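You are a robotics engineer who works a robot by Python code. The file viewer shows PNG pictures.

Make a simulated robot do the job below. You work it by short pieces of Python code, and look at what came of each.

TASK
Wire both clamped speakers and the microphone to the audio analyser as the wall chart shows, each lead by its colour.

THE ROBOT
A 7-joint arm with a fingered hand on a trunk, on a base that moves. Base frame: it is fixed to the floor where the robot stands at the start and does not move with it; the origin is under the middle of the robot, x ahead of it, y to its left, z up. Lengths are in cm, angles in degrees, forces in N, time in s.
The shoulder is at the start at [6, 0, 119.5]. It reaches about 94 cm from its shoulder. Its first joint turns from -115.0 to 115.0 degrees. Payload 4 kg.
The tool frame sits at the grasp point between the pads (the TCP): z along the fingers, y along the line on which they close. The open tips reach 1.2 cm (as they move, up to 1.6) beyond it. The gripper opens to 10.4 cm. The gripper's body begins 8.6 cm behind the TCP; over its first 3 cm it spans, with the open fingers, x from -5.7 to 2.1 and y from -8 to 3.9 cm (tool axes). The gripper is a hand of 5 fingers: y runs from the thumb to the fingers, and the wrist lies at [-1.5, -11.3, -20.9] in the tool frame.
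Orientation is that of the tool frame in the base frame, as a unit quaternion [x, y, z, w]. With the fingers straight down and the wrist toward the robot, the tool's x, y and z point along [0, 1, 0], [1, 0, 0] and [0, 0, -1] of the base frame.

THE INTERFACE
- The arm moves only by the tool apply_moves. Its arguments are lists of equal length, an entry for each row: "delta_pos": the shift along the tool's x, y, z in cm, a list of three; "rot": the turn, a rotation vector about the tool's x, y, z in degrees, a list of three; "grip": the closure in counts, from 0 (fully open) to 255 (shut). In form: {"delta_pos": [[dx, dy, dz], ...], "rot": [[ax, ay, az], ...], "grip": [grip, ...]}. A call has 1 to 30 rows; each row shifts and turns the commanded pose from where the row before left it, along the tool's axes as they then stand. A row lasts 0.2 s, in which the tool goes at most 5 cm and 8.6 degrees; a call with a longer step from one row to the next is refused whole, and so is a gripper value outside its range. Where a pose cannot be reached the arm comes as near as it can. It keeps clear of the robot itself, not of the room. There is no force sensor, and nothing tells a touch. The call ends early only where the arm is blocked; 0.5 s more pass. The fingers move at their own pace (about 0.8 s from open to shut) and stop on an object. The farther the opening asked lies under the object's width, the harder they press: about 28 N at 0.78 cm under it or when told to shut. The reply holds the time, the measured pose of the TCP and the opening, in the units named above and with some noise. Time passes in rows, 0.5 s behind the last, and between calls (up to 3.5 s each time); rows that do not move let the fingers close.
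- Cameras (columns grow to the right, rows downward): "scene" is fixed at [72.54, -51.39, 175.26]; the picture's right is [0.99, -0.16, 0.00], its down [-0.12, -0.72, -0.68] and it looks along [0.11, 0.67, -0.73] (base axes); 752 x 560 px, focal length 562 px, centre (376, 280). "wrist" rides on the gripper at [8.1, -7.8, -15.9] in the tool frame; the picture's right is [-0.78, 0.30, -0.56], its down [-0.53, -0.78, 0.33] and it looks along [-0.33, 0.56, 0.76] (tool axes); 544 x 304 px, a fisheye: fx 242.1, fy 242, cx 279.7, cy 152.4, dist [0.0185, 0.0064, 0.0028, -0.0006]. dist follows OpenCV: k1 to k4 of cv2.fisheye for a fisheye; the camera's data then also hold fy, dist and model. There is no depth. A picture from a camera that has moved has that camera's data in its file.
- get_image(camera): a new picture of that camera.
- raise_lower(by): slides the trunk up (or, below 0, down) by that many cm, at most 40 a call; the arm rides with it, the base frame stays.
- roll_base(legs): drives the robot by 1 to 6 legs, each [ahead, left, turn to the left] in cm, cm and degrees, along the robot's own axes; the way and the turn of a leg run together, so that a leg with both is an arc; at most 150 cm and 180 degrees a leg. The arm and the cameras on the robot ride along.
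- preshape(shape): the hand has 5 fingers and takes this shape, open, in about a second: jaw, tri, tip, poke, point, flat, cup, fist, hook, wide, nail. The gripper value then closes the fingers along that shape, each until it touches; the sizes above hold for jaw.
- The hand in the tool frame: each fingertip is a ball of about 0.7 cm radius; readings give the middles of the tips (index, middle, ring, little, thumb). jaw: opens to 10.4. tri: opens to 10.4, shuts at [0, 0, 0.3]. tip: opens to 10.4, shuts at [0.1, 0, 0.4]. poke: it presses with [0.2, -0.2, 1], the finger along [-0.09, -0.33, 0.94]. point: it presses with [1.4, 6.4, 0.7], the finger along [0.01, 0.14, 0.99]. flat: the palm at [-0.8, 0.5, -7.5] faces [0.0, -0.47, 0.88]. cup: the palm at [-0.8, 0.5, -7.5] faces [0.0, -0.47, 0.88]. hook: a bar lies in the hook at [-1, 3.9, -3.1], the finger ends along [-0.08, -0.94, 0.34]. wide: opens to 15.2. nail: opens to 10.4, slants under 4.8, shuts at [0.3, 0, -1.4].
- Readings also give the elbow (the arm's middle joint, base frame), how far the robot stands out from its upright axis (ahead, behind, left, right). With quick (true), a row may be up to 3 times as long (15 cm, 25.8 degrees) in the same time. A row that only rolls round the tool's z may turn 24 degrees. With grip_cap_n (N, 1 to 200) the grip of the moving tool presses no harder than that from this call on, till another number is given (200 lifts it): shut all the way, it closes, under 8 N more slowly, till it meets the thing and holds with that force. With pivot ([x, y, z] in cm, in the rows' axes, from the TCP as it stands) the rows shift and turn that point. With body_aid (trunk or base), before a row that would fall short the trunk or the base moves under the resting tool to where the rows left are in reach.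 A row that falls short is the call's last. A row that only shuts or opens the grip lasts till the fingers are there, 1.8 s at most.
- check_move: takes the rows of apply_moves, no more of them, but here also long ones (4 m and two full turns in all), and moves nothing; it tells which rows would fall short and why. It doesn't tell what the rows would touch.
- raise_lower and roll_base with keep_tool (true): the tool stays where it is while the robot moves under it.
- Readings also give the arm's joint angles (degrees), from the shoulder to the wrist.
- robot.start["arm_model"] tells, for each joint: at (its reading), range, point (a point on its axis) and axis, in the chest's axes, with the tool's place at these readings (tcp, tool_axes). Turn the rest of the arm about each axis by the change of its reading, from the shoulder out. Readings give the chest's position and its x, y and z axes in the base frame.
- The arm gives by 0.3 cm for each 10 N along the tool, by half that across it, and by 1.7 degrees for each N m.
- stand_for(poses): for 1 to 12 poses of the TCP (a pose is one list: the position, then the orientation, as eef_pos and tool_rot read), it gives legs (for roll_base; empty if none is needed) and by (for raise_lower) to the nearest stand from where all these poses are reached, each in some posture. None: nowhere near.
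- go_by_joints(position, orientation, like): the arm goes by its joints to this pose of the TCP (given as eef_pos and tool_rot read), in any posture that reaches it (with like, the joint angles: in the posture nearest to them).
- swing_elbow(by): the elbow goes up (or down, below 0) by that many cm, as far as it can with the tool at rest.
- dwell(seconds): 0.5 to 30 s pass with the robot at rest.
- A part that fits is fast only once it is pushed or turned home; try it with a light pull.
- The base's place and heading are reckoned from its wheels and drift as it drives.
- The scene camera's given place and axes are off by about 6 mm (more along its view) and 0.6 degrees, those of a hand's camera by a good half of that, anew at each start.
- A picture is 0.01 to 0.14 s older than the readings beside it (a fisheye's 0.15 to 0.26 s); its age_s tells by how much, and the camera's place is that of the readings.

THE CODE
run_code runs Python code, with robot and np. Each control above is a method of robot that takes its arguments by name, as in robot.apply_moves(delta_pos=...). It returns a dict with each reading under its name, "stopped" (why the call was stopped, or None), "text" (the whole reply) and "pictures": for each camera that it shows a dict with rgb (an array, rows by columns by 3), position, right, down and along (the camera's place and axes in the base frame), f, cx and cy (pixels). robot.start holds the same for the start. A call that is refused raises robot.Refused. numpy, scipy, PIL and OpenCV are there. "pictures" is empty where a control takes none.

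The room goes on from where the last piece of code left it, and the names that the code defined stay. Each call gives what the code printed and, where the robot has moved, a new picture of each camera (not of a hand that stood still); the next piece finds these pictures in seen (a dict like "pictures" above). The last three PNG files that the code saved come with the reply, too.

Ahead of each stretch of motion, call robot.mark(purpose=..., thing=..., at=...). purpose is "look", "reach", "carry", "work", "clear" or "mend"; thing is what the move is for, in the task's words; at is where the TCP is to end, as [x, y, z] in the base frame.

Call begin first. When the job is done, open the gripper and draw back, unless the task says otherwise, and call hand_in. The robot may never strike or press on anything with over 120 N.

Request:
begin()

```text
The code runs in /workdir/runs/start0.
t: 0.0
eef_pos: [51.68, -13.49, 122.76]
tool_rot: [0.707, 0.707, -0.001, 0.001]
opening: 10.37
shape: jaw
fingertips: [[0.61, 5.84, 0.25], [-1.1, 5.89, 0.32], [-2.79, 5.91, -0.09], [-4.28, 5.71, -1.83], [-0.06, -5.89, 0.24]]
joint angles: [20.5, 6.4, -3.5, 100.9, 22.7, 40.3, -37.0]
elbow: [9.51, -1.13, 154.32]
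trunk travel left (down, up): [-77.5, 21.5]
robot x, y, heading: [0.26, 0.1, 0.0]
stands out: [59.2, 27.6, 27.6, 27.6]
chest position: [0.08, 0.08, 119.43]
chest axes: [[1.0, 0.0, -0.0009], [0.0, 1.0, -0.0003], [0.0009, 0.0003, 1.0]]
at 0 s; pictures: scene, wrist
```

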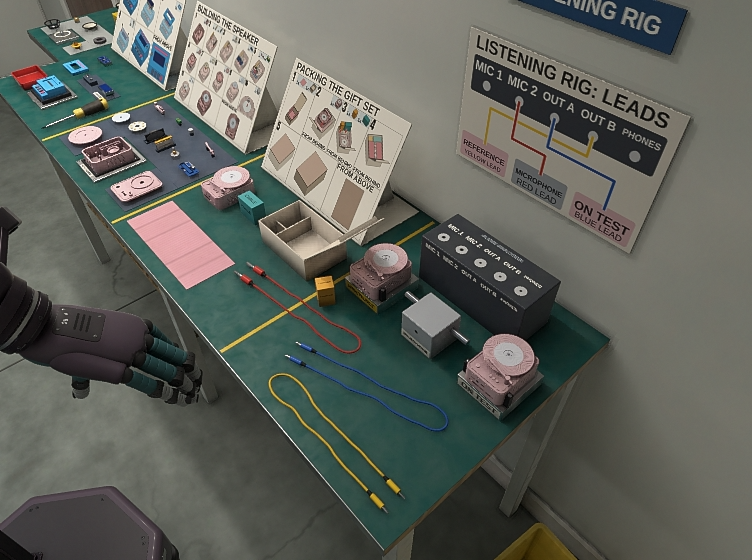

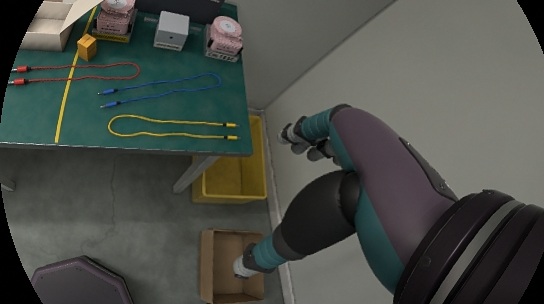

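```python
from PIL import Image
import cv2, json
S=robot.start
print(S.keys())
for k,v in S.items():
    if k not in('pictures','text'): print(k,v)
for c,p in S['pictures'].items():
    print(c,{k:(v if k!='rgb' else v.shape) for k,v in p.items()})
def crop(p,x0,y0,x1,y1,s,name):
    im=Image.fromarray(p['rgb'] if isinstance(p,dict) else p).crop((x0,y0,x1,y1)).resize((int((x1-x0)*s),int((y1-y0)*s)),Image.BICUBIC); im.save(name)
sc=S['pictures']['scene']
crop(sc,440,10,710,270,4,'a.png')
crop(sc,330,200,580,430,5,'b.png')
crop(sc,220,240,470,530,4,'c.png')
```

```text
dict_keys(['stopped', 'text', 't', 'eef_pos', 'tool_rot', 'opening', 'shape', 'fingertips', 'joint angles', 'elbow', 'trunk travel left (down, up)', 'robot x, y, heading', 'stands out', 'chest position', 'chest axes', 'pictures', 'arm_model'])
stopped None
t 0.0
eef_pos [51.68, -13.49, 122.76]
tool_rot [0.707, 0.707, -0.001, 0.001]
opening 10.37
shape jaw
fingertips [[0.61, 5.84, 0.25], [-1.1, 5.89, 0.32], [-2.79, 5.91, -0.09], [-4.28, 5.71, -1.83], [-0.06, -5.89, 0.24]]
joint angles [20.5, 6.4, -3.5, 100.9, 22.7, 40.3, -37.0]
elbow [9.51, -1.13, 154.32]
trunk travel left (down, up) [-77.5, 21.5]
robot x, y, heading [0.26, 0.1, 0.0]
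stands out [59.2, 27.6, 27.6, 27.6]
chest position [0.08, 0.08, 119.43]
chest axes [[1.0, 0.0, -0.0009], [0.0, 1.0, -0.0003], [0.0009, 0.0003, 1.0]]
arm_model {'at': [20.49, 6.42, -3.54, 100.91, 22.66, 40.35, -37.0], 'range': [[-112.0, 112.0], [-18.0, 155.0], [-147.0, 147.0], [2.0, 152.0], [-164.0, 164.0], [-115.0, 115.0], [-172.0, 172.0]], 'point': [[5.9, -0.03, -9.98], [5.89, -0.03, 0.02], [6.98, -0.45, 10.45], [9.52, -1.41, 34.8], [19.28, -5.78, 31.47], [40.02, -15.07, 24.41], [44.24, -15.08, 18.82]], 'axis': [[0.0009, 0.0003, -1.0], [0.3501, 0.9367, 0.0006], [0.1039, -0.0394, 0.9938], [0.407, 0.9134, -0.0063], [0.8715, -0.3903, -0.297], [0.481, 0.7985, 0.3621], [0.6022, -0.0007, -0.7984]], 'slides': [False, False, False, False, False, False, False], 'tcp': [51.38, -13.59, 3.49], 'tool_axes': [[0.0007, 1.0, -0.0004], [1.0, -0.0007, 0.0004], [0.0004, -0.0004, -1.0]]}
scene {'position': array([ 72.54, -51.39, 175.26]), 'right': array([ 0.9864, -0.1646,  0.    ]), 'down': array([-0.1202, -0.7204, -0.6831]), 'along': array([ 0.1124,  0.6738, -0.7303]), 'f': 562.2, 'cx': 376.0, 'cy': 280.0, 'age_s': 0.099, 'rgb': (560, 752, 3)}
wrist {'position': array([ 43.77,  -5.37, 138.8 ]), 'right': array([ 0.2958, -0.7755,  0.5577]), 'down': array([-0.7787, -0.534 , -0.3295]), 'along': array([ 0.5534, -0.3368, -0.7618]), 'f': 242.1, 'cx': 279.7, 'cy': 152.4, 'fy': 242.0, 'dist': array([ 0.0185,  0.0064,  0.0028, -0.0006]), 'model': 'fisheye', 'age_s': 0.202, 'rgb': (304, 544, 3)}
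at 0 s; pictures: a.png, b.png, c.png
```

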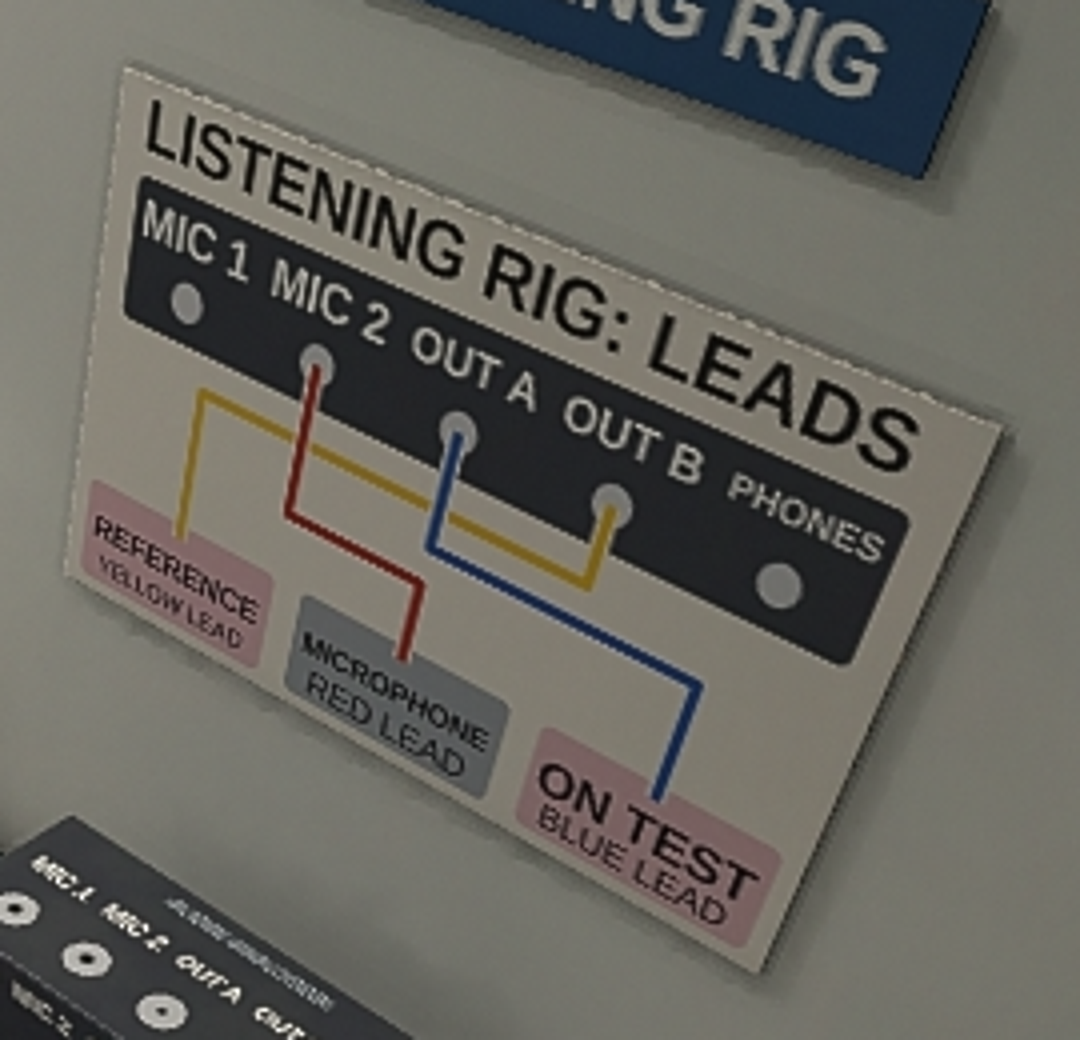

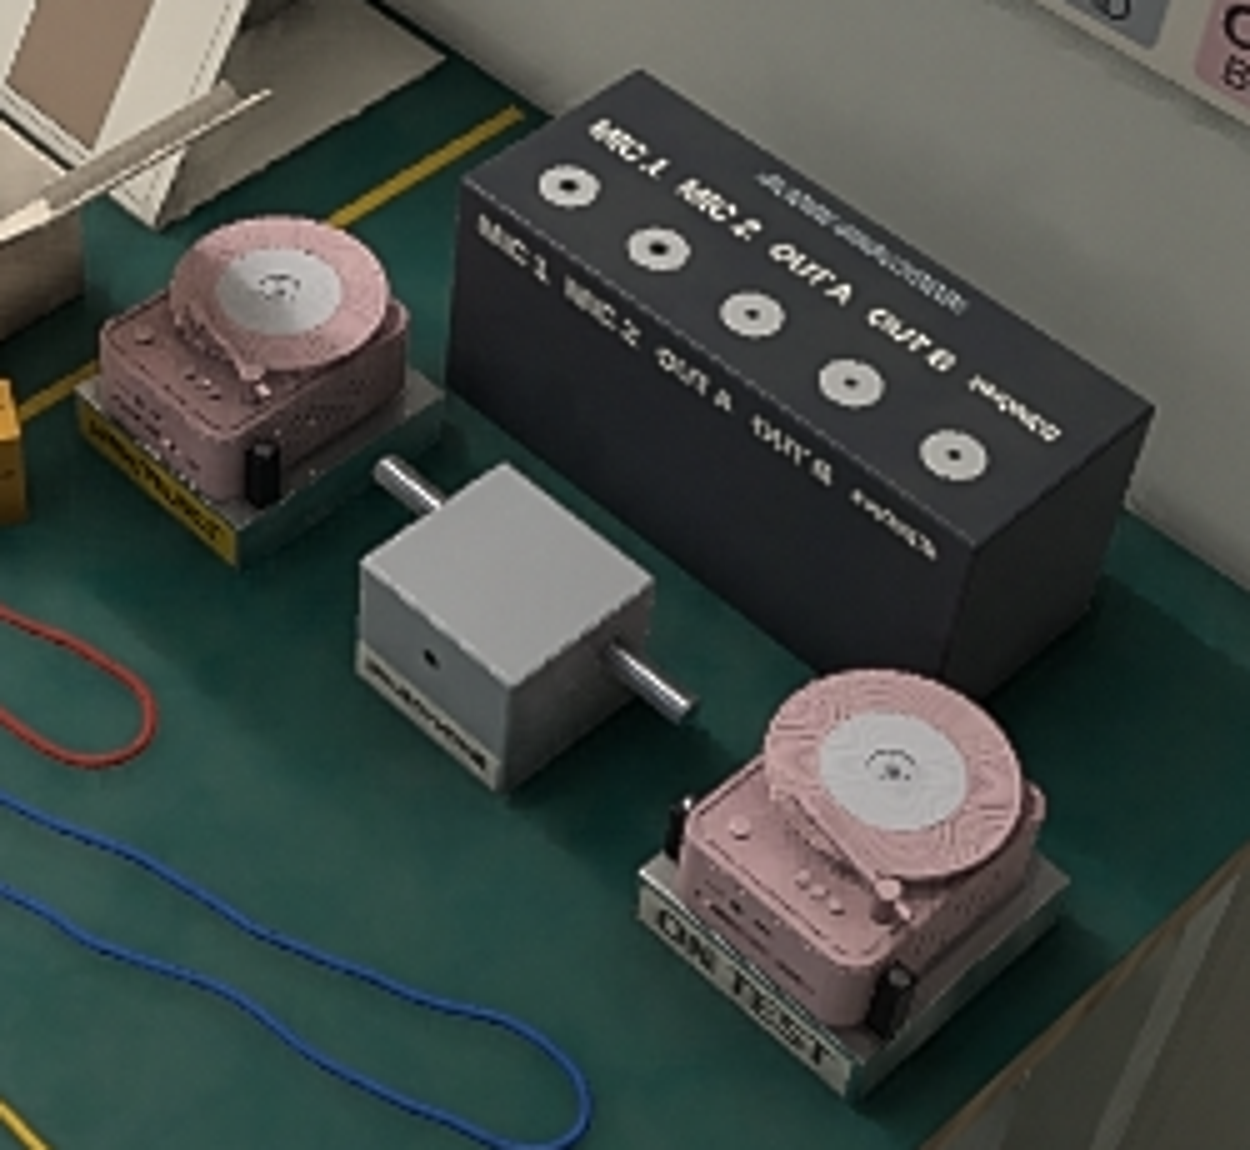

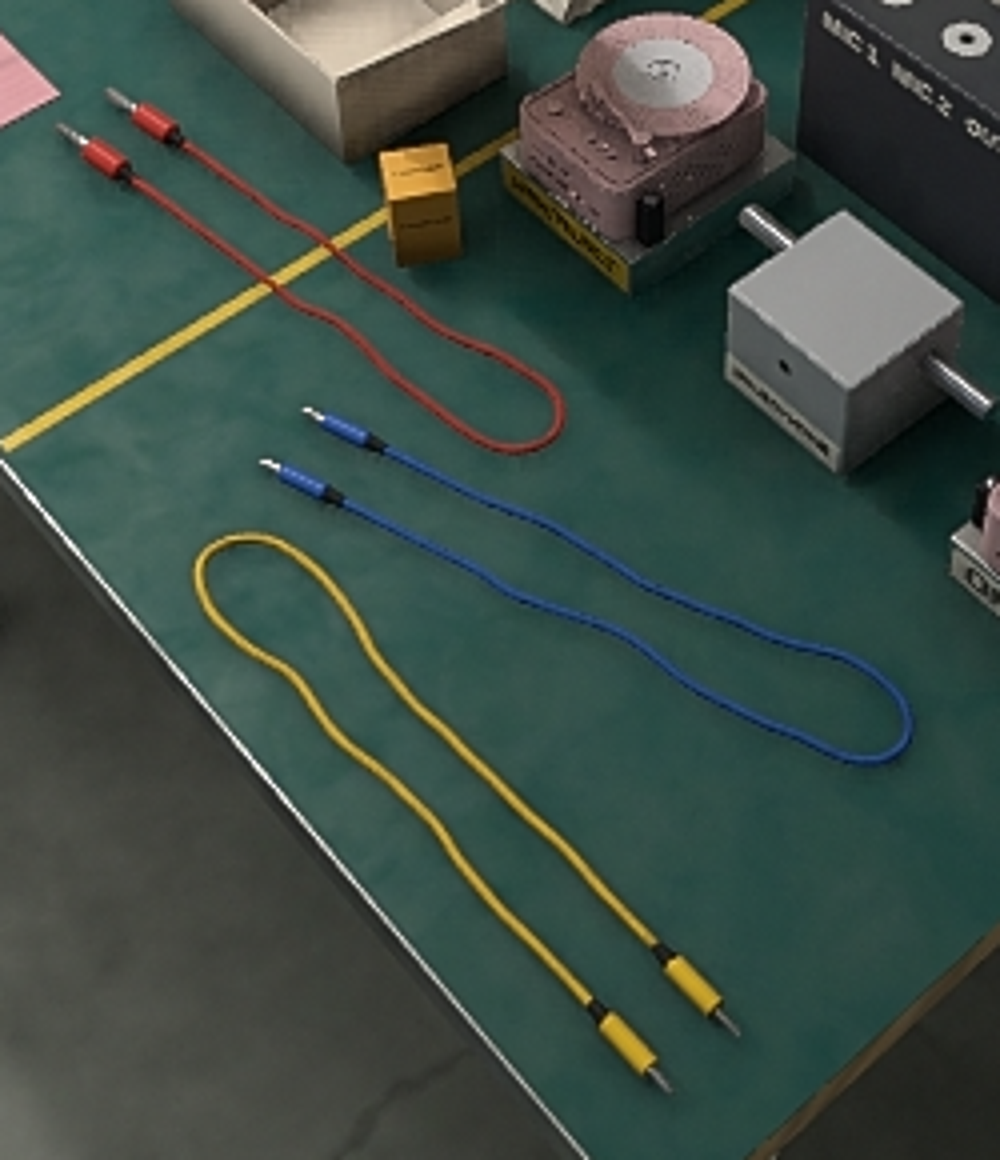

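```python
from scipy.spatial.transform import Rotation as R
np.set_printoptions(precision=2,suppress=True,linewidth=160)
def avg(cam,n=8):
    ps=[robot.get_image(camera=cam)['pictures'][cam] for i in range(n)]
    p=dict(ps[-1]); p['rgb']=np.clip(np.mean([q['rgb'].astype(float) for q in ps],0)+.5,0,255).astype(np.uint8)
    for k in('position','right','down','along'): p[k]=np.mean([q[k] for q in ps],0)
    return p
def camR(p):
    M=np.array([p['right'],p['down'],p['along']],float).T
    U,_,Vt=np.linalg.svd(M); return U@Vt
def ray(p,u,v):
    if p.get('model')=='fisheye':
        x=(u-p['cx'])/p['f']; y=(v-p['cy'])/p['fy']; td=np.hypot(x,y); t=td; k=p['dist']
        for i in range(20): t=td/(1+k[0]*t**2+k[1]*t**4+k[2]*t**6+k[3]*t**8)
        d=np.array([np.sin(t)*x/max(td,1e-9),np.sin(t)*y/max(td,1e-9),np.cos(t)])
    else:
        d=np.array([(u-p['cx'])/p['f'],(v-p['cy'])/p['f'],1.]); d/=np.linalg.norm(d)
    return np.array(p['position'],float),camR(p)@d
def proj(p,X):
    X=np.asarray(X,float); c=(X-p['position'])@camR(p)
    if p.get('model')=='fisheye':
        r=np.hypot(c[...,0],c[...,1]); t=np.arctan2(r,c[...,2]); k=p['dist']
        td=t*(1+k[0]*t**2+k[1]*t**4+k[2]*t**6+k[3]*t**8)
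        return np.stack([p['cx']+p['f']*td*c[...,0]/np.maximum(r,1e-9),p['cy']+p['fy']*td*c[...,1]/np.maximum(r,1e-9)],-1)
    return np.stack([p['cx']+p['f']*c[...,0]/c[...,2],p['cy']+p['f']*c[...,1]/c[...,2]],-1)
def onz(p,u,v,z):
    o,d=ray(p,u,v); return o+d*(z-o[2])/d[2]
def tri(obs):
    A=np.zeros((3,3));b=np.zeros(3);rs=[ray(*o) for o in obs]
    for o,d in rs:
        M=np.eye(3)-np.outer(d,d);A+=M;b+=M@o
    X=np.linalg.solve(A,b)
    return X,[round(float(np.linalg.norm(np.cross(X-o,d))),2) for o,d in rs]
from PIL import ImageDraw
def zoom(p,x0,y0,x1,y1,s,name,pts=None,gain=1.0,step=10,gamma=1.0):
    a=p['rgb'] if isinstance(p,dict) else p
    a=(255*np.clip(a.astype(float)*gain/255,0,1)**gamma).astype(np.uint8)
    im=Image.fromarray(a).crop((x0,y0,x1,y1)).resize((int((x1-x0)*s),int((y1-y0)*s)),Image.BICUBIC)
    d=ImageDraw.Draw(im)
    for x in range((x0//step+1)*step,x1,step):
        X=(x-x0+.5)*s; d.line([X,0,X,8],fill=(255,255,0)); d.text((X+2,8),str(x),fill=(255,255,0))
    for y in range((y0//step+1)*step,y1,step):
        Y=(y-y0+.5)*s; d.line([0,Y,8,Y],fill=(255,255,0)); d.text((10,Y-5),str(y),fill=(255,255,0))
    if pts is not None:
        for q in pts:
            X=(q[0]-x0+.5)*s;Y=(q[1]-y0+.5)*s
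            d.line([X-5,Y,X+5,Y],fill=(0,255,255));d.line([X,Y-5,X,Y+5],fill=(0,255,255))
    if name: im.save(name)
    return im
s0=avg('scene',12); w0=avg('wrist',12)
r=robot.get_image(camera='scene'); print(r['text'])
zoom(w0,0,0,280,170,5,'a.png',gamma=.8)
zoom(s0,335,235,425,320,12,'b.png',gamma=.7)
zoom(s0,450,325,550,425,12,'c.png',gamma=.7)
```

```text
taken
at 0 s; pictures: a.png, b.png, c.png
```

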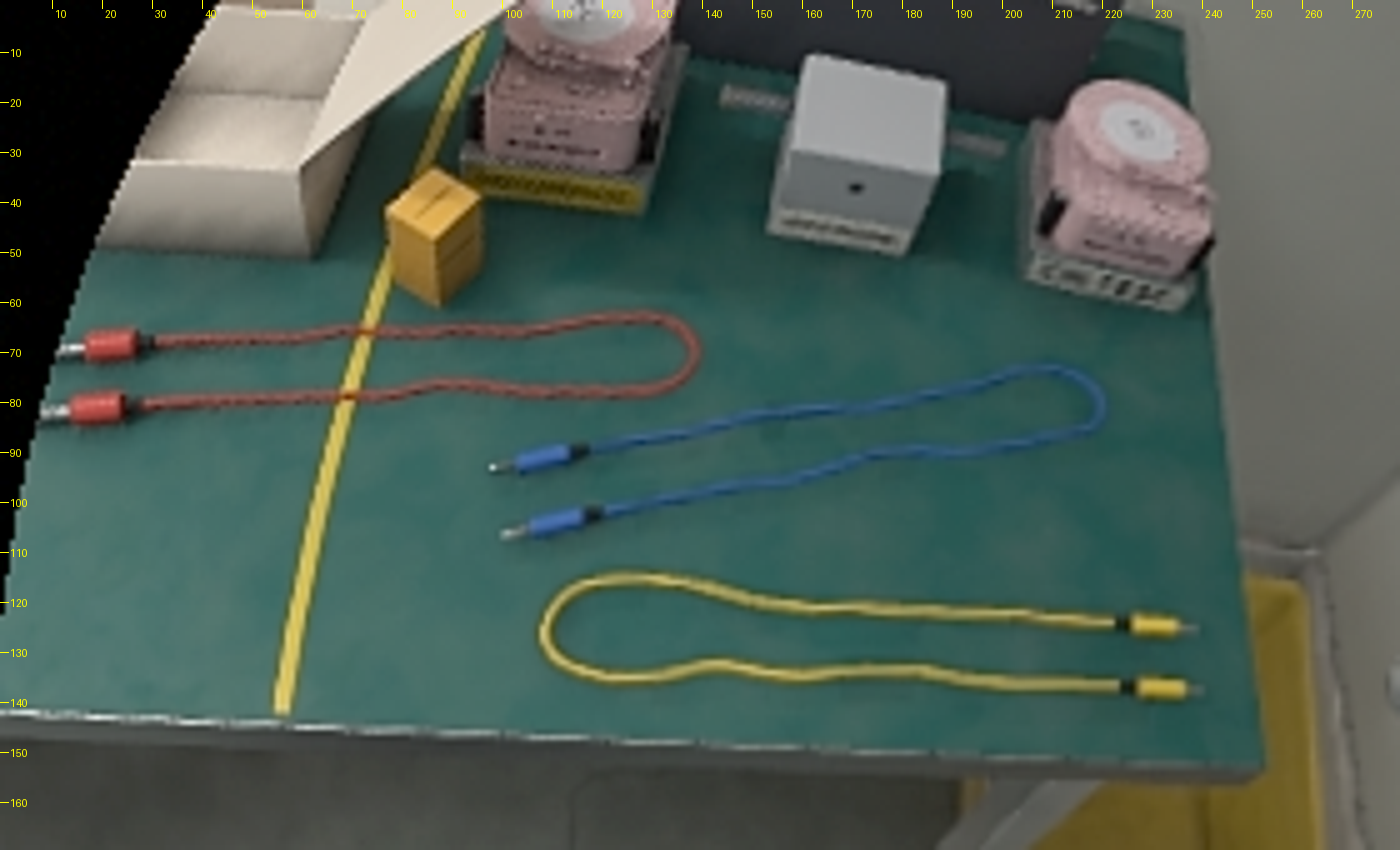

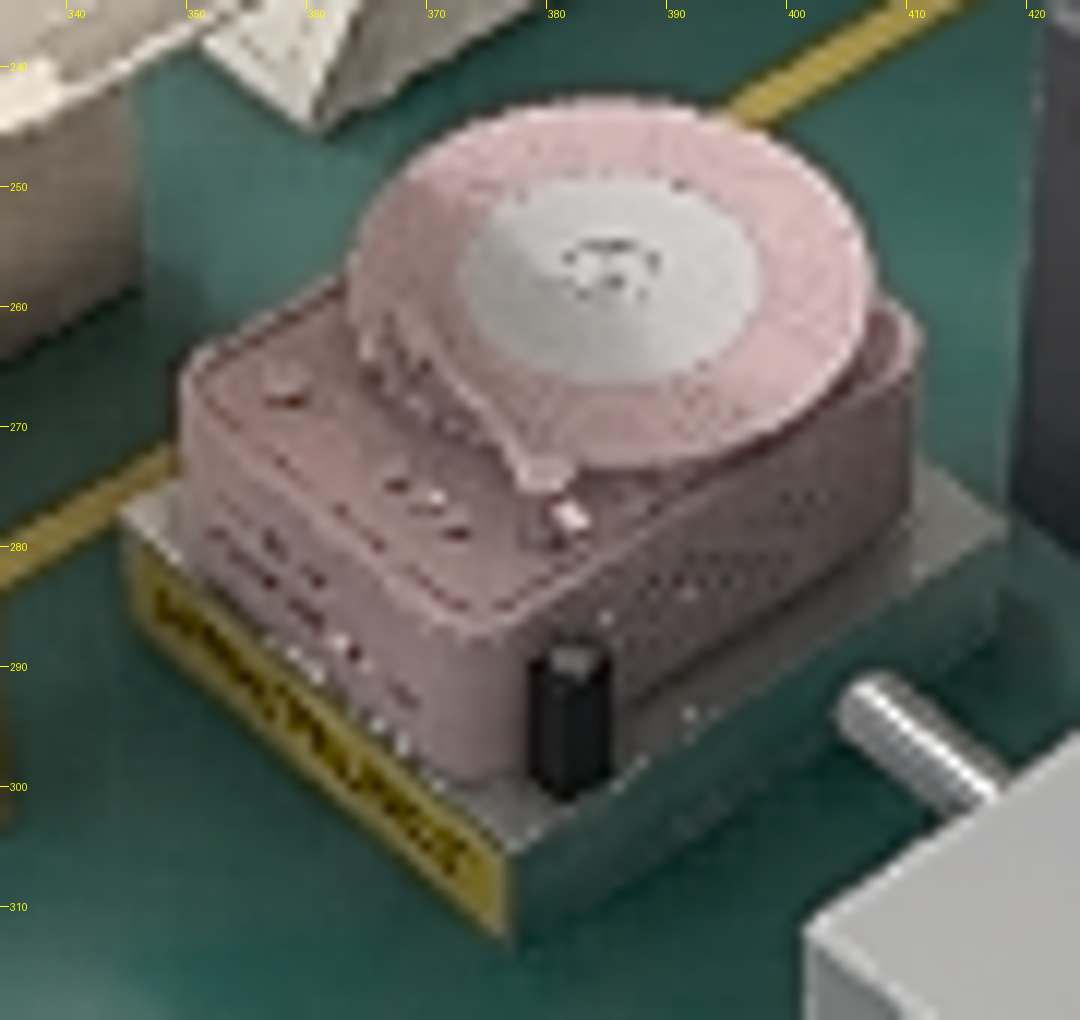

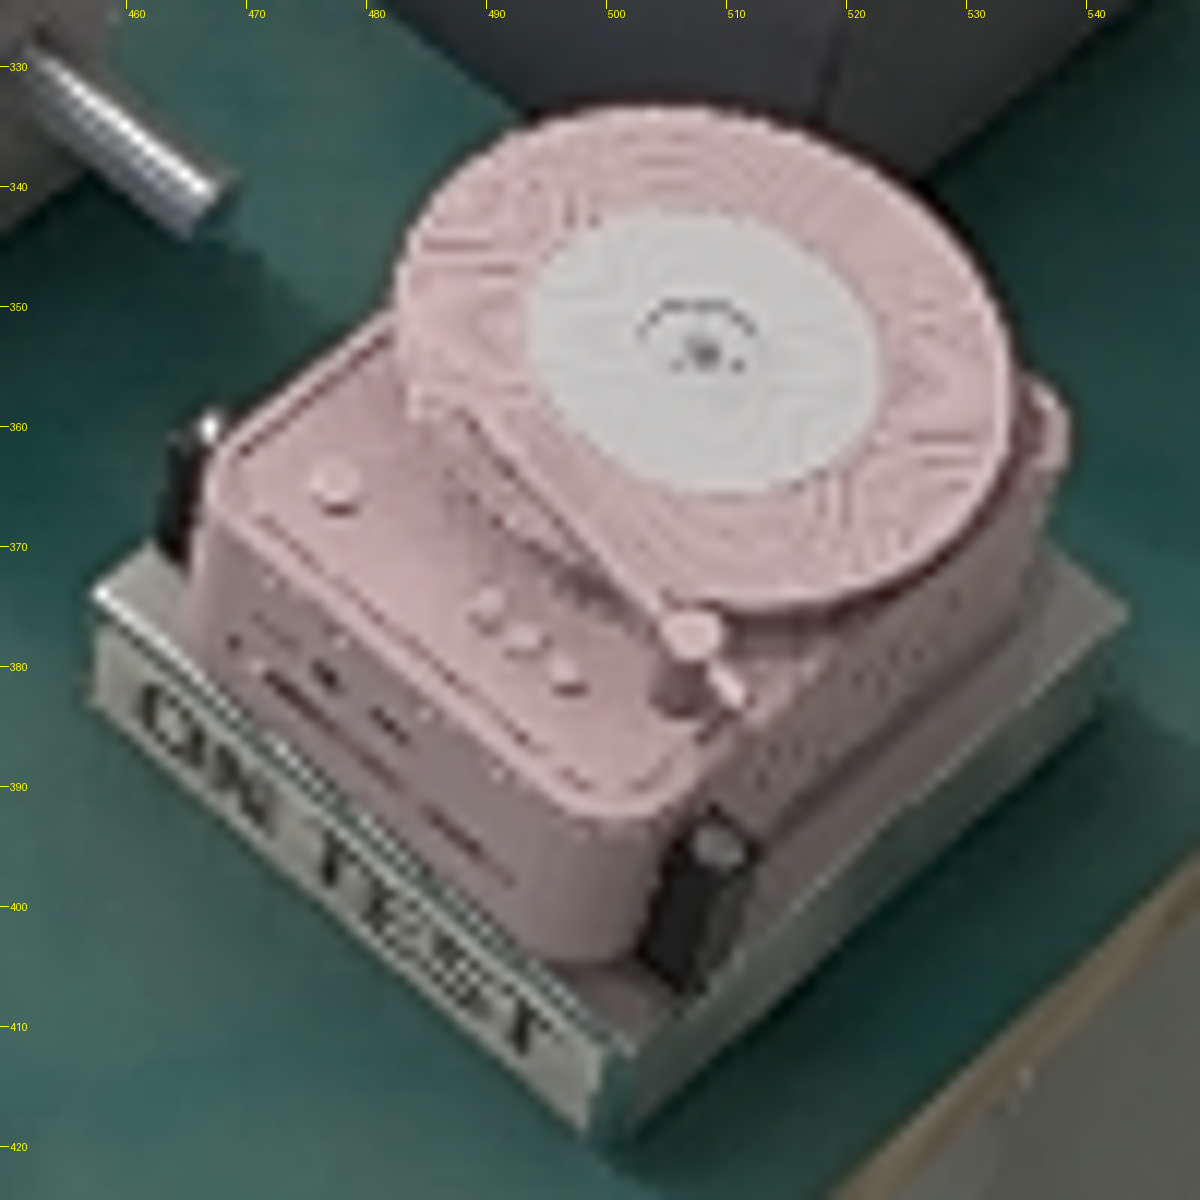

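```python
zoom(s0,220,250,330,380,9,'a.png',gamma=.8)
zoom(s0,340,460,430,560,10,'b.png',gamma=.8)
zoom(s0,390,200,570,365,7,'c.png',gamma=.7)
```

```text
at 0 s; pictures: a.png, b.png, c.png
```

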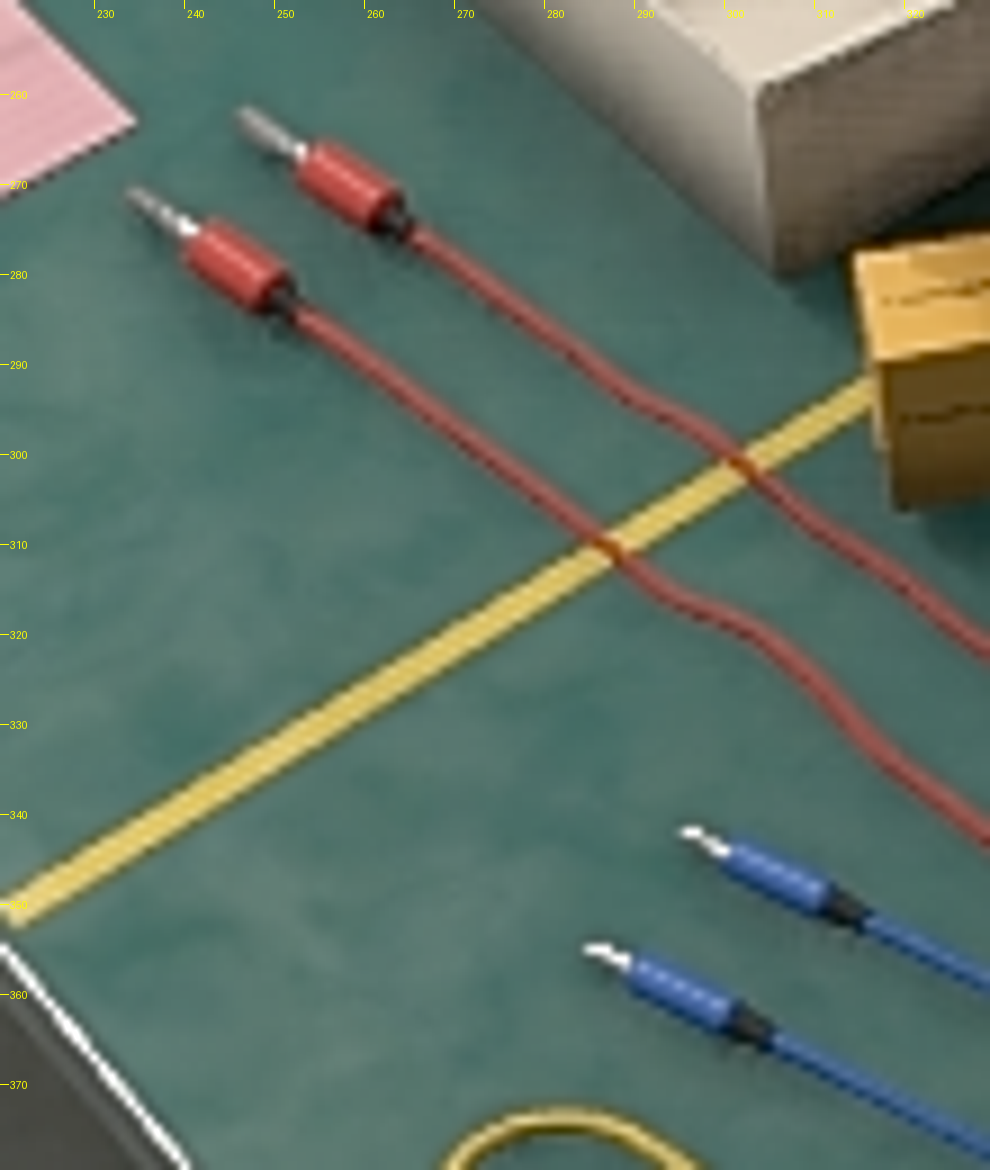

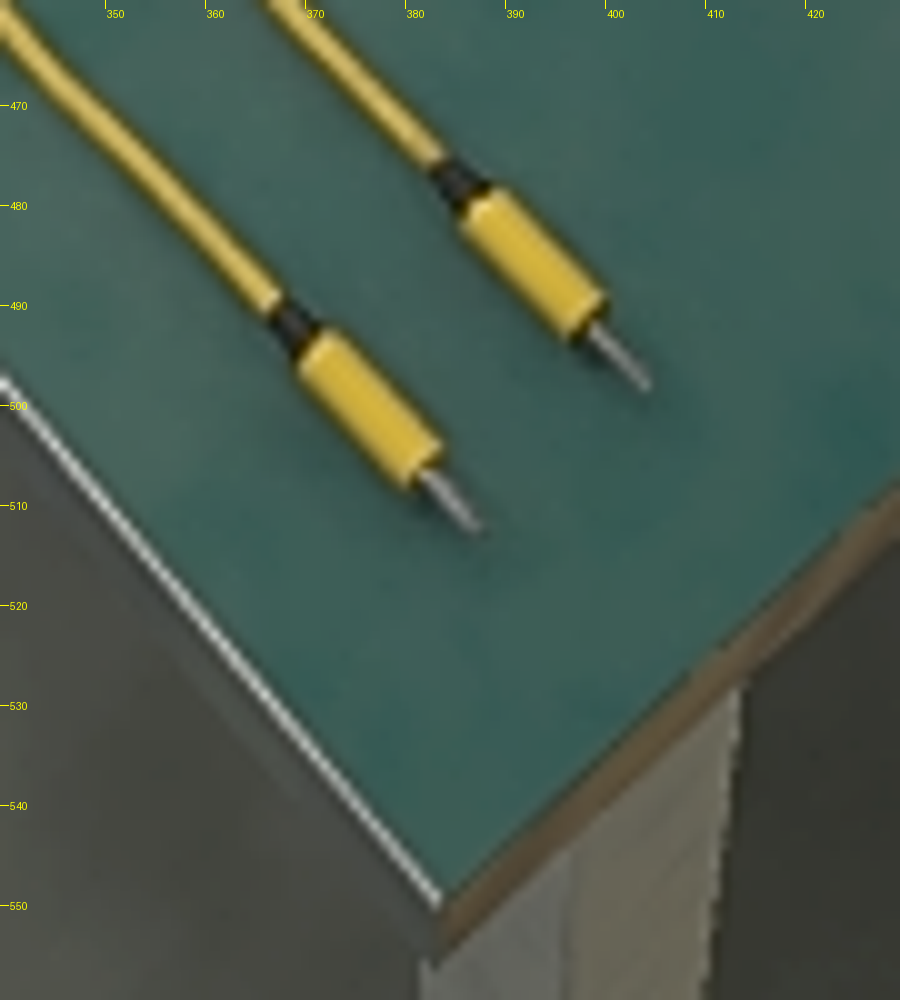

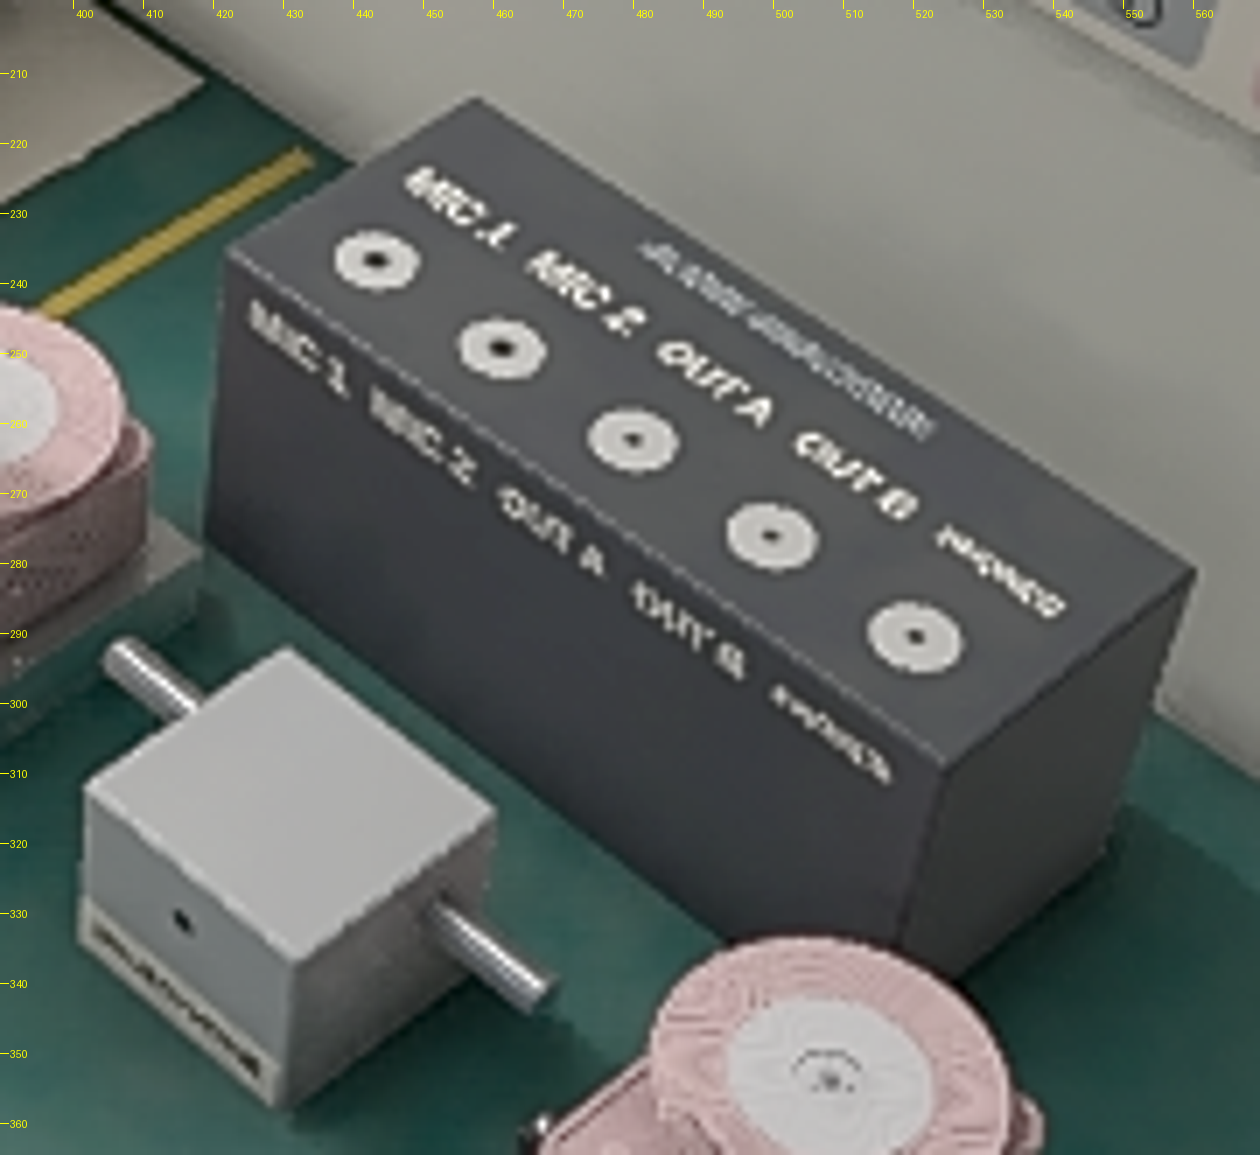

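```python
M={
'corner':((383.5,550),(252,152.3)),
'yl_end':((221,351.3),(56,142)),
'Y1body':((376.6,500.3),(231.8,137)),
'Y2body':((392.7,485.8),(230.5,124.6)),
'B1body':((295.2,360.4),(110.7,104.1)),
'B2body':((305.8,347),(108,91.1)),
'R1body':((245.5,279),(18.8,81.2)),
'R2body':((258.1,270.3),(21.7,68.4)),
'micHole':((415.4,331),(170.6,37)),
'micTL':((401.7,312.3),(157.5,28.5)),
'micTR':((431.7,337.2),(187.5,33.3)),
'micBR':((429.2,358),(180.6,50.2)),
'micBL':((400.5,333.7),(152.8,45.5)),
'micTLb':((430.5,292),(161,10)),
'micTRb':((460.5,315.5),(189,15.7)),
'refBR':((376.6,313.2),(128,42.3)),
'tstBL':((457.3,383.5),(204.6,55)),
'tstBR':((498.3,419.5),(236.7,61.5)),
'tstC':((508,354),(227.5,25)),
'yr1':((286.7,310.3),(69,78.7)),
'yr2':((301.5,301),(72.5,65.7)),
}
for k,(a,b) in M.items(): print(k,*tri([(s0,*a),(w0,*b)]))
```

```text
corner [ 78.82 -22.51  82.49] [0.45, 0.45]
yl_end [52.46 21.69 80.62] [0.34, 0.34]
Y1body [ 78.87 -15.11  83.39] [0.32, 0.32]
Y2body [ 81.94 -13.13  83.45] [0.37, 0.37]
B1body [67.55 15.88 82.32] [0.51, 0.51]
B2body [69.91 18.77 82.47] [0.54, 0.54]
R1body [57.75 40.85 81.89] [0.66, 0.66]
R2body [60.67 43.   82.18] [0.74, 0.74]
micHole [91.67 15.24 87.86] [0.66, 0.66]
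micTL [89.57 18.89 89.87] [0.77, 0.77]
micTR [93.94 11.58 90.37] [0.82, 0.82]
micBR [93.99 11.68 83.13] [0.66, 0.66]
micBL [89.6  18.97 82.81] [0.76, 0.76]
micTLb [96.4  23.22 89.92] [0.78, 0.78]
micTRb [100.7   15.82  90.32] [0.76, 0.76]
refBR [85.59 25.28 82.72] [0.72, 0.72]
tstBL [98.01  5.05 83.12] [0.71, 0.71]
tstBR [103.01  -4.28  84.2 ] [0.64, 0.64]
tstC [106.71   5.01  91.03] [0.81, 0.81]
yr1 [66.56 29.91 81.84] [0.64, 0.64]
yr2 [69.93 31.99 82.01] [0.7, 0.7]
at 0 s; pictures: none, as the robot has not moved
```

```python
ZT=82.0
a=onz(s0,383.5,550,ZT); b=onz(s0,220,354.5,ZT); print(a,b)
d=(b-a)/np.linalg.norm(b-a); PSI=np.arctan2(-d[0],d[1]); print(np.degrees(PSI))
e1=np.array([np.cos(PSI),np.sin(PSI),0]); e2=np.array([-np.sin(PSI),np.cos(PSI),0]); e3=np.array([0,0,1.])
E=np.array([e1,e2,e3]).T
def T2B(v): return E@np.asarray(v,float)
def B2T(v): return np.asarray(v,float)@E
def topview(p,z,a0,a1,b0,b1,s,name,pts=None,step=5,gamma=.8):
    A,Bb=np.meshgrid(np.arange(a1,a0,-1/s),np.arange(b1,b0,-1/s),indexing='ij')
    X=A[...,None]*e1+Bb[...,None]*e2+z*e3
    uv=proj(p,X).astype(np.float32)
    im=cv2.remap(p['rgb'],uv[...,0],uv[...,1],cv2.INTER_CUBIC)
    im=Image.fromarray((255*(im/255.)**gamma).astype(np.uint8)); d=ImageDraw.Draw(im)
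    for v in np.arange(np.ceil(a0/step)*step,a1,step):
        y=(a1-v)*s; d.line([0,y,10,y],fill='yellow'); d.text((12,y-5),'%g'%v,fill='yellow')
    for v in np.arange(np.ceil(b0/step)*step,b1,step):
        x=(b1-v)*s; d.line([x,0,x,10],fill='yellow'); d.text((x+2,10),'%g'%v,fill='yellow')
    if pts is not None:
        for q in pts:
            X=(b1-q[1])*s;Y=(a1-q[0])*s
            d.line([X-5,Y,X+5,Y],fill=(0,255,255));d.line([X,Y-5,X,Y+5],fill=(0,255,255))
    if name: im.save(name)
    return im
topview(s0,ZT,45,130,-70,25,12,'a.png')
for k,(a,b) in M.items(): print(k,B2T(tri([(s0,*a),(w0,*b)])[0]),B2T(onz(s0,*a,ZT+.5)))
print('an BL',B2T(onz(s0,418.5,276.5,ZT)),'BRb',B2T(onz(s0,547.5,321.5,ZT)))
for z in(92,93,94,95):
    print(z,[B2T(onz(s0,*q,z)) for q in[(421.5,235.5),(560.3,281),(524.5,309),(443.3,236.7),(461.3,249.3),(480,262.3),(499.6,276),(520.3,290.4)]])
print(B2T(s0['position']))
```

```text
[ 78.52 -22.7   82.  ] [52.41 19.51 82.  ]
31.746759656138565
corner [ 55.18 -60.62  82.49] [ 54.72 -60.73  82.5 ]
yl_end [56.02 -9.16 80.62] [ 55.28 -10.81  82.5 ]
Y1body [ 59.12 -54.35  83.39] [ 59.03 -54.18  82.5 ]
Y2body [ 62.77 -54.28  83.45] [ 62.68 -54.13  82.5 ]
B1body [ 65.8  -22.04  82.32] [ 65.25 -22.5   82.5 ]
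B2body [ 69.32 -20.82  82.47] [ 68.8  -21.23  82.5 ]
R1body [70.6   4.35 81.89] [69.81  3.09 82.5 ]
R2body [74.22  4.64 82.18] [73.46  3.53 82.5 ]
micHole [ 85.97 -35.27  87.86] [ 88.41 -32.95  82.5 ]
micTL [ 86.11 -31.06  89.87] [ 89.71 -27.37  82.5 ]
micTR [ 85.98 -39.58  90.37] [ 89.81 -36.33  82.5 ]
micBR [ 86.08 -39.52  83.13] [ 85.75 -39.68  82.5 ]
micBL [ 86.18 -31.01  82.81] [ 85.59 -31.43  82.5 ]
micTLb [ 94.19 -30.98  89.92] [ 98.5 -27.3  82.5]
micTRb [ 93.95 -39.53  90.32] [ 98.54 -36.28  82.5 ]
refBR [ 86.08 -23.54  82.72] [ 85.5  -24.01  82.5 ]
tstBL [ 86.   -47.28  83.12] [ 85.61 -47.48  82.5 ]
tstBR [ 85.35 -57.84  84.2 ] [ 85.61 -57.73  82.5 ]
tstC [ 93.38 -51.89  91.03] [ 98.36 -49.43  82.5 ]
yr1 [72.34 -9.59 81.84] [ 71.49 -10.66  82.5 ]
yr2 [76.3  -9.59 82.01] [ 75.45 -10.61  82.5 ]
an BL [100.15 -21.83  82.  ] BRb [111.58 -49.35  82.  ]
92 [array([102.25, -19.82,  92.  ]), array([113.84, -48.09,  92.  ]), array([102.51, -48.  ,  92.  ]), array([105.56, -23.24,  92.  ]), array([105.59, -28.55,  92.  ]), array([105.64, -33.8 ,  92.  ]), array([105.68, -39.08,  92.  ]), array([105.73, -44.38,  92.  ])]
93 [array([101.44, -20.56,  93.  ]), array([112.89, -48.49,  93.  ]), array([101.69, -48.41,  93.  ]), array([104.71, -23.94,  93.  ]), array([104.74, -29.19,  93.  ]), array([104.79, -34.38,  93.  ]), array([104.83, -39.59,  93.  ]), array([104.87, -44.83,  93.  ])]
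94 [array([100.63, -21.31,  94.  ]), array([111.94, -48.9 ,  94.  ]), array([100.88, -48.81,  94.  ]), array([103.86, -24.64,  94.  ]), array([103.89, -29.83,  94.  ]), array([103.94, -34.96,  94.  ]), array([103.97, -40.1 ,  94.  ]), array([104.02, -45.28,  94.  ])]
95 [array([ 99.81, -22.06,  95.  ]), array([110.99, -49.3 ,  95.  ]), array([100.06, -49.22,  95.  ]), array([103.01, -25.35,  95.  ]), array([103.04, -30.47,  95.  ]), array([103.09, -35.53,  95.  ]), array([103.12, -40.62,  95.  ]), array([103.17, -45.73,  95.  ])]
[ 34.65 -81.87 175.26]
at 0 s; pictures: a.png
```

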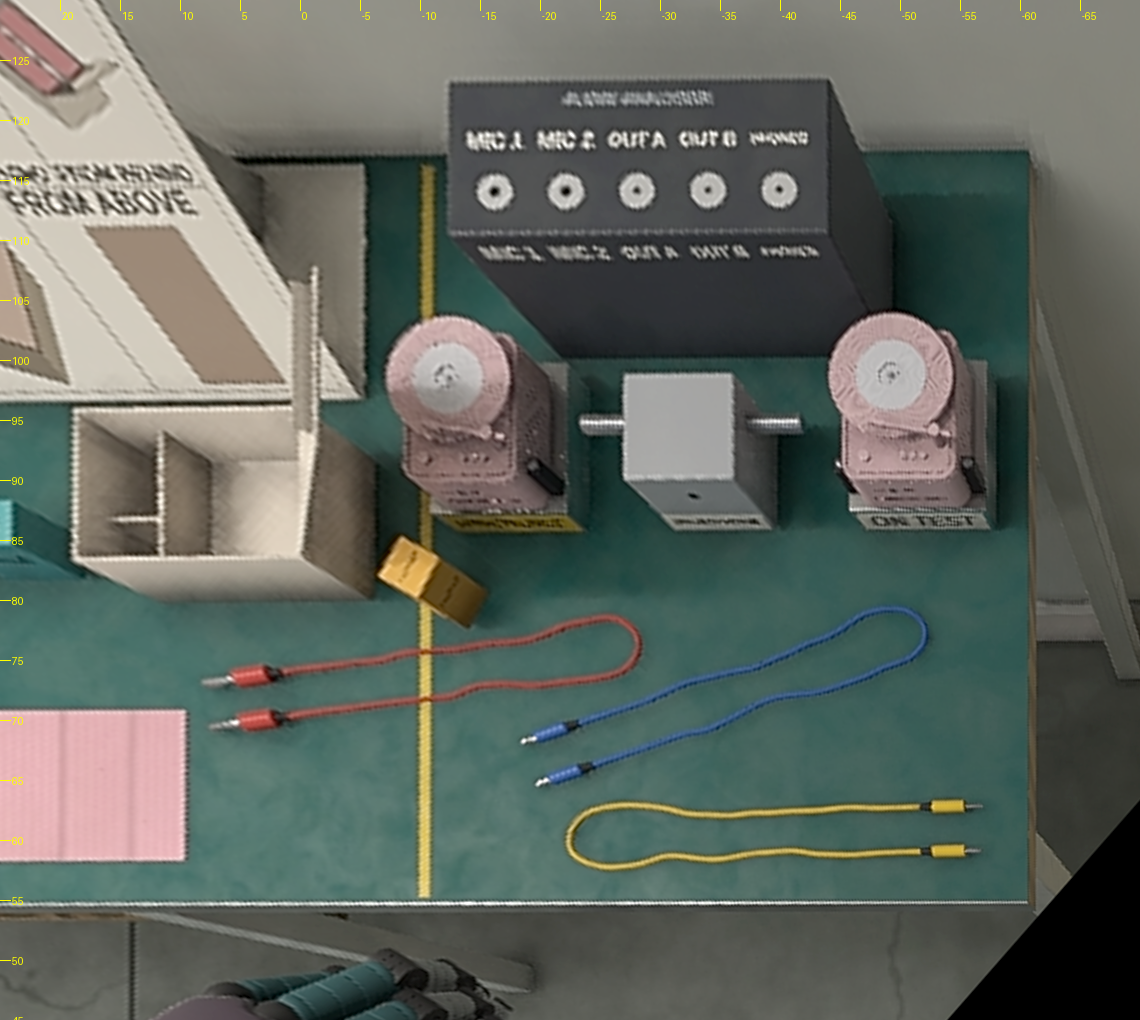

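```python
for n,q,z in[('wallfloor',(268,200),0),('wallfloor',(293,300),0),('corner',(262,118),0),('box',(201,230),25),('box',(264,233),25),('box',(201,298),25),('bin',(193,202),30),('bin',(266,198),30),('leg',(178,190),0)]:
    print(n,B2T(onz(w0,*q,z)))
print('leg',B2T(onz(s0,105,262,0)),B2T(onz(s0,210,402,0)))
AM=S['arm_model']
q0=np.array(AM['at']); PT=np.array(AM['point']); AX=np.array(AM['axis']); AX/=np.linalg.norm(AX,axis=1)[:,None]
RNG=np.array(AM['range']); TCP0=np.array(AM['tcp']); TA=np.array(AM['tool_axes']).T
U,_,Vt=np.linalg.svd(TA); TA=U@Vt
def rodr(a,t):
    K=np.array([[0,-a[2],a[1]],[a[2],0,-a[0]],[-a[1],a[0],0]]); return np.eye(3)+np.sin(t)*K+(1-np.cos(t))*K@K
def fk(q,full=False):
    Rm=np.eye(3);t=np.zeros(3);ps=[];ax=[]
    for i in range(7):
        ps.append(Rm@PT[i]+t);ax.append(Rm@AX[i])
        Ri=rodr(AX[i],np.radians(q[i]-q0[i])); t=t+Rm@(PT[i]-Ri@PT[i]); Rm=Rm@Ri
    if full: return Rm@TCP0+t,Rm@TA,np.array(ps),np.array(ax)
    return Rm@TCP0+t,Rm@TA
def ik(pos,Rt,qi,it=60,center=0.0):
    q=np.array(qi,float)
    mid=RNG.mean(1);half=(RNG[:,1]-RNG[:,0])/2
    for k in range(it):
        p,Rm,ps,ax=fk(q,True)
        e=np.r_[pos-p,20*R.from_matrix(Rt@Rm.T).as_rotvec()]
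        if np.linalg.norm(e)<0.01 and (center==0 or k>it//2): break
        J=np.vstack([np.cross(ax,p-ps).T,20*ax.T])
        Ji=J.T@np.linalg.inv(J@J.T+1.0*np.eye(6))
        dq=np.degrees(Ji@e)
        if center and k<it//2+1:
            g=-((q-mid)/half)**5*center; dq+=(np.eye(7)-np.linalg.pinv(J)@J)@g
        m=np.abs(dq).max()
        if m>15:dq*=15/m
        q=np.clip(q+dq,RNG[:,0],RNG[:,1])
    p,Rm=fk(q); return q,np.linalg.norm(np.r_[pos-p,20*R.from_matrix(Rt@Rm.T).as_rotvec()])
print(fk(q0),fk(np.zeros(7),True))
zoom(w0,130,60,544,304,3,'a.png',gamma=.7,step=20)
zoom(s0,0,200,260,560,3.5,'b.png',gamma=.7,step=20)
```

```text
wallfloor [  52.76 -116.34    0.  ]
wallfloor [ -19.31 -123.38    0.  ]
corner [ 115.22 -121.48    0.  ]
box [ 36.95 -60.5   25.  ]
box [ 31.64 -94.65  25.  ]
box [  4.83 -55.63  25.  ]
bin [ 49.84 -56.63  30.  ]
bin [ 49.94 -96.1   30.  ]
leg [ 61.34 -56.13   0.  ]
leg [ 60.11 128.17   0.  ] [59.3  35.66  0.  ]
(array([ 51.38, -13.59,   3.49]), array([[ 0.,  1.,  0.],
       [ 1., -0., -0.],
       [-0.,  0., -1.]])) (array([ 9.32,  1.45, 93.56]), array([[ 0. , -0.8,  0.6],
       [ 1. , -0. , -0. ],
       [ 0. ,  0.6,  0.8]]), array([[ 5.9 , -0.03, -9.98],
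       [ 5.89, -0.03,  0.02],
       [ 5.88, -0.04, 10.52],
       [ 5.85, -0.04, 35.02],
       [ 5.85, -0.04, 46.22],
       [ 5.82, -0.05, 70.01],
       [ 5.81, -0.05, 77.02]]), array([[ 0.,  0., -1.],
       [ 0.,  1.,  0.],
       [-0., -0.,  1.],
       [ 0.,  1.,  0.],
       [-0., -0.,  1.],
       [ 0.,  1.,  0.],
       [-0., -0.,  1.]]))
at 0 s; pictures: a.png, b.png
```

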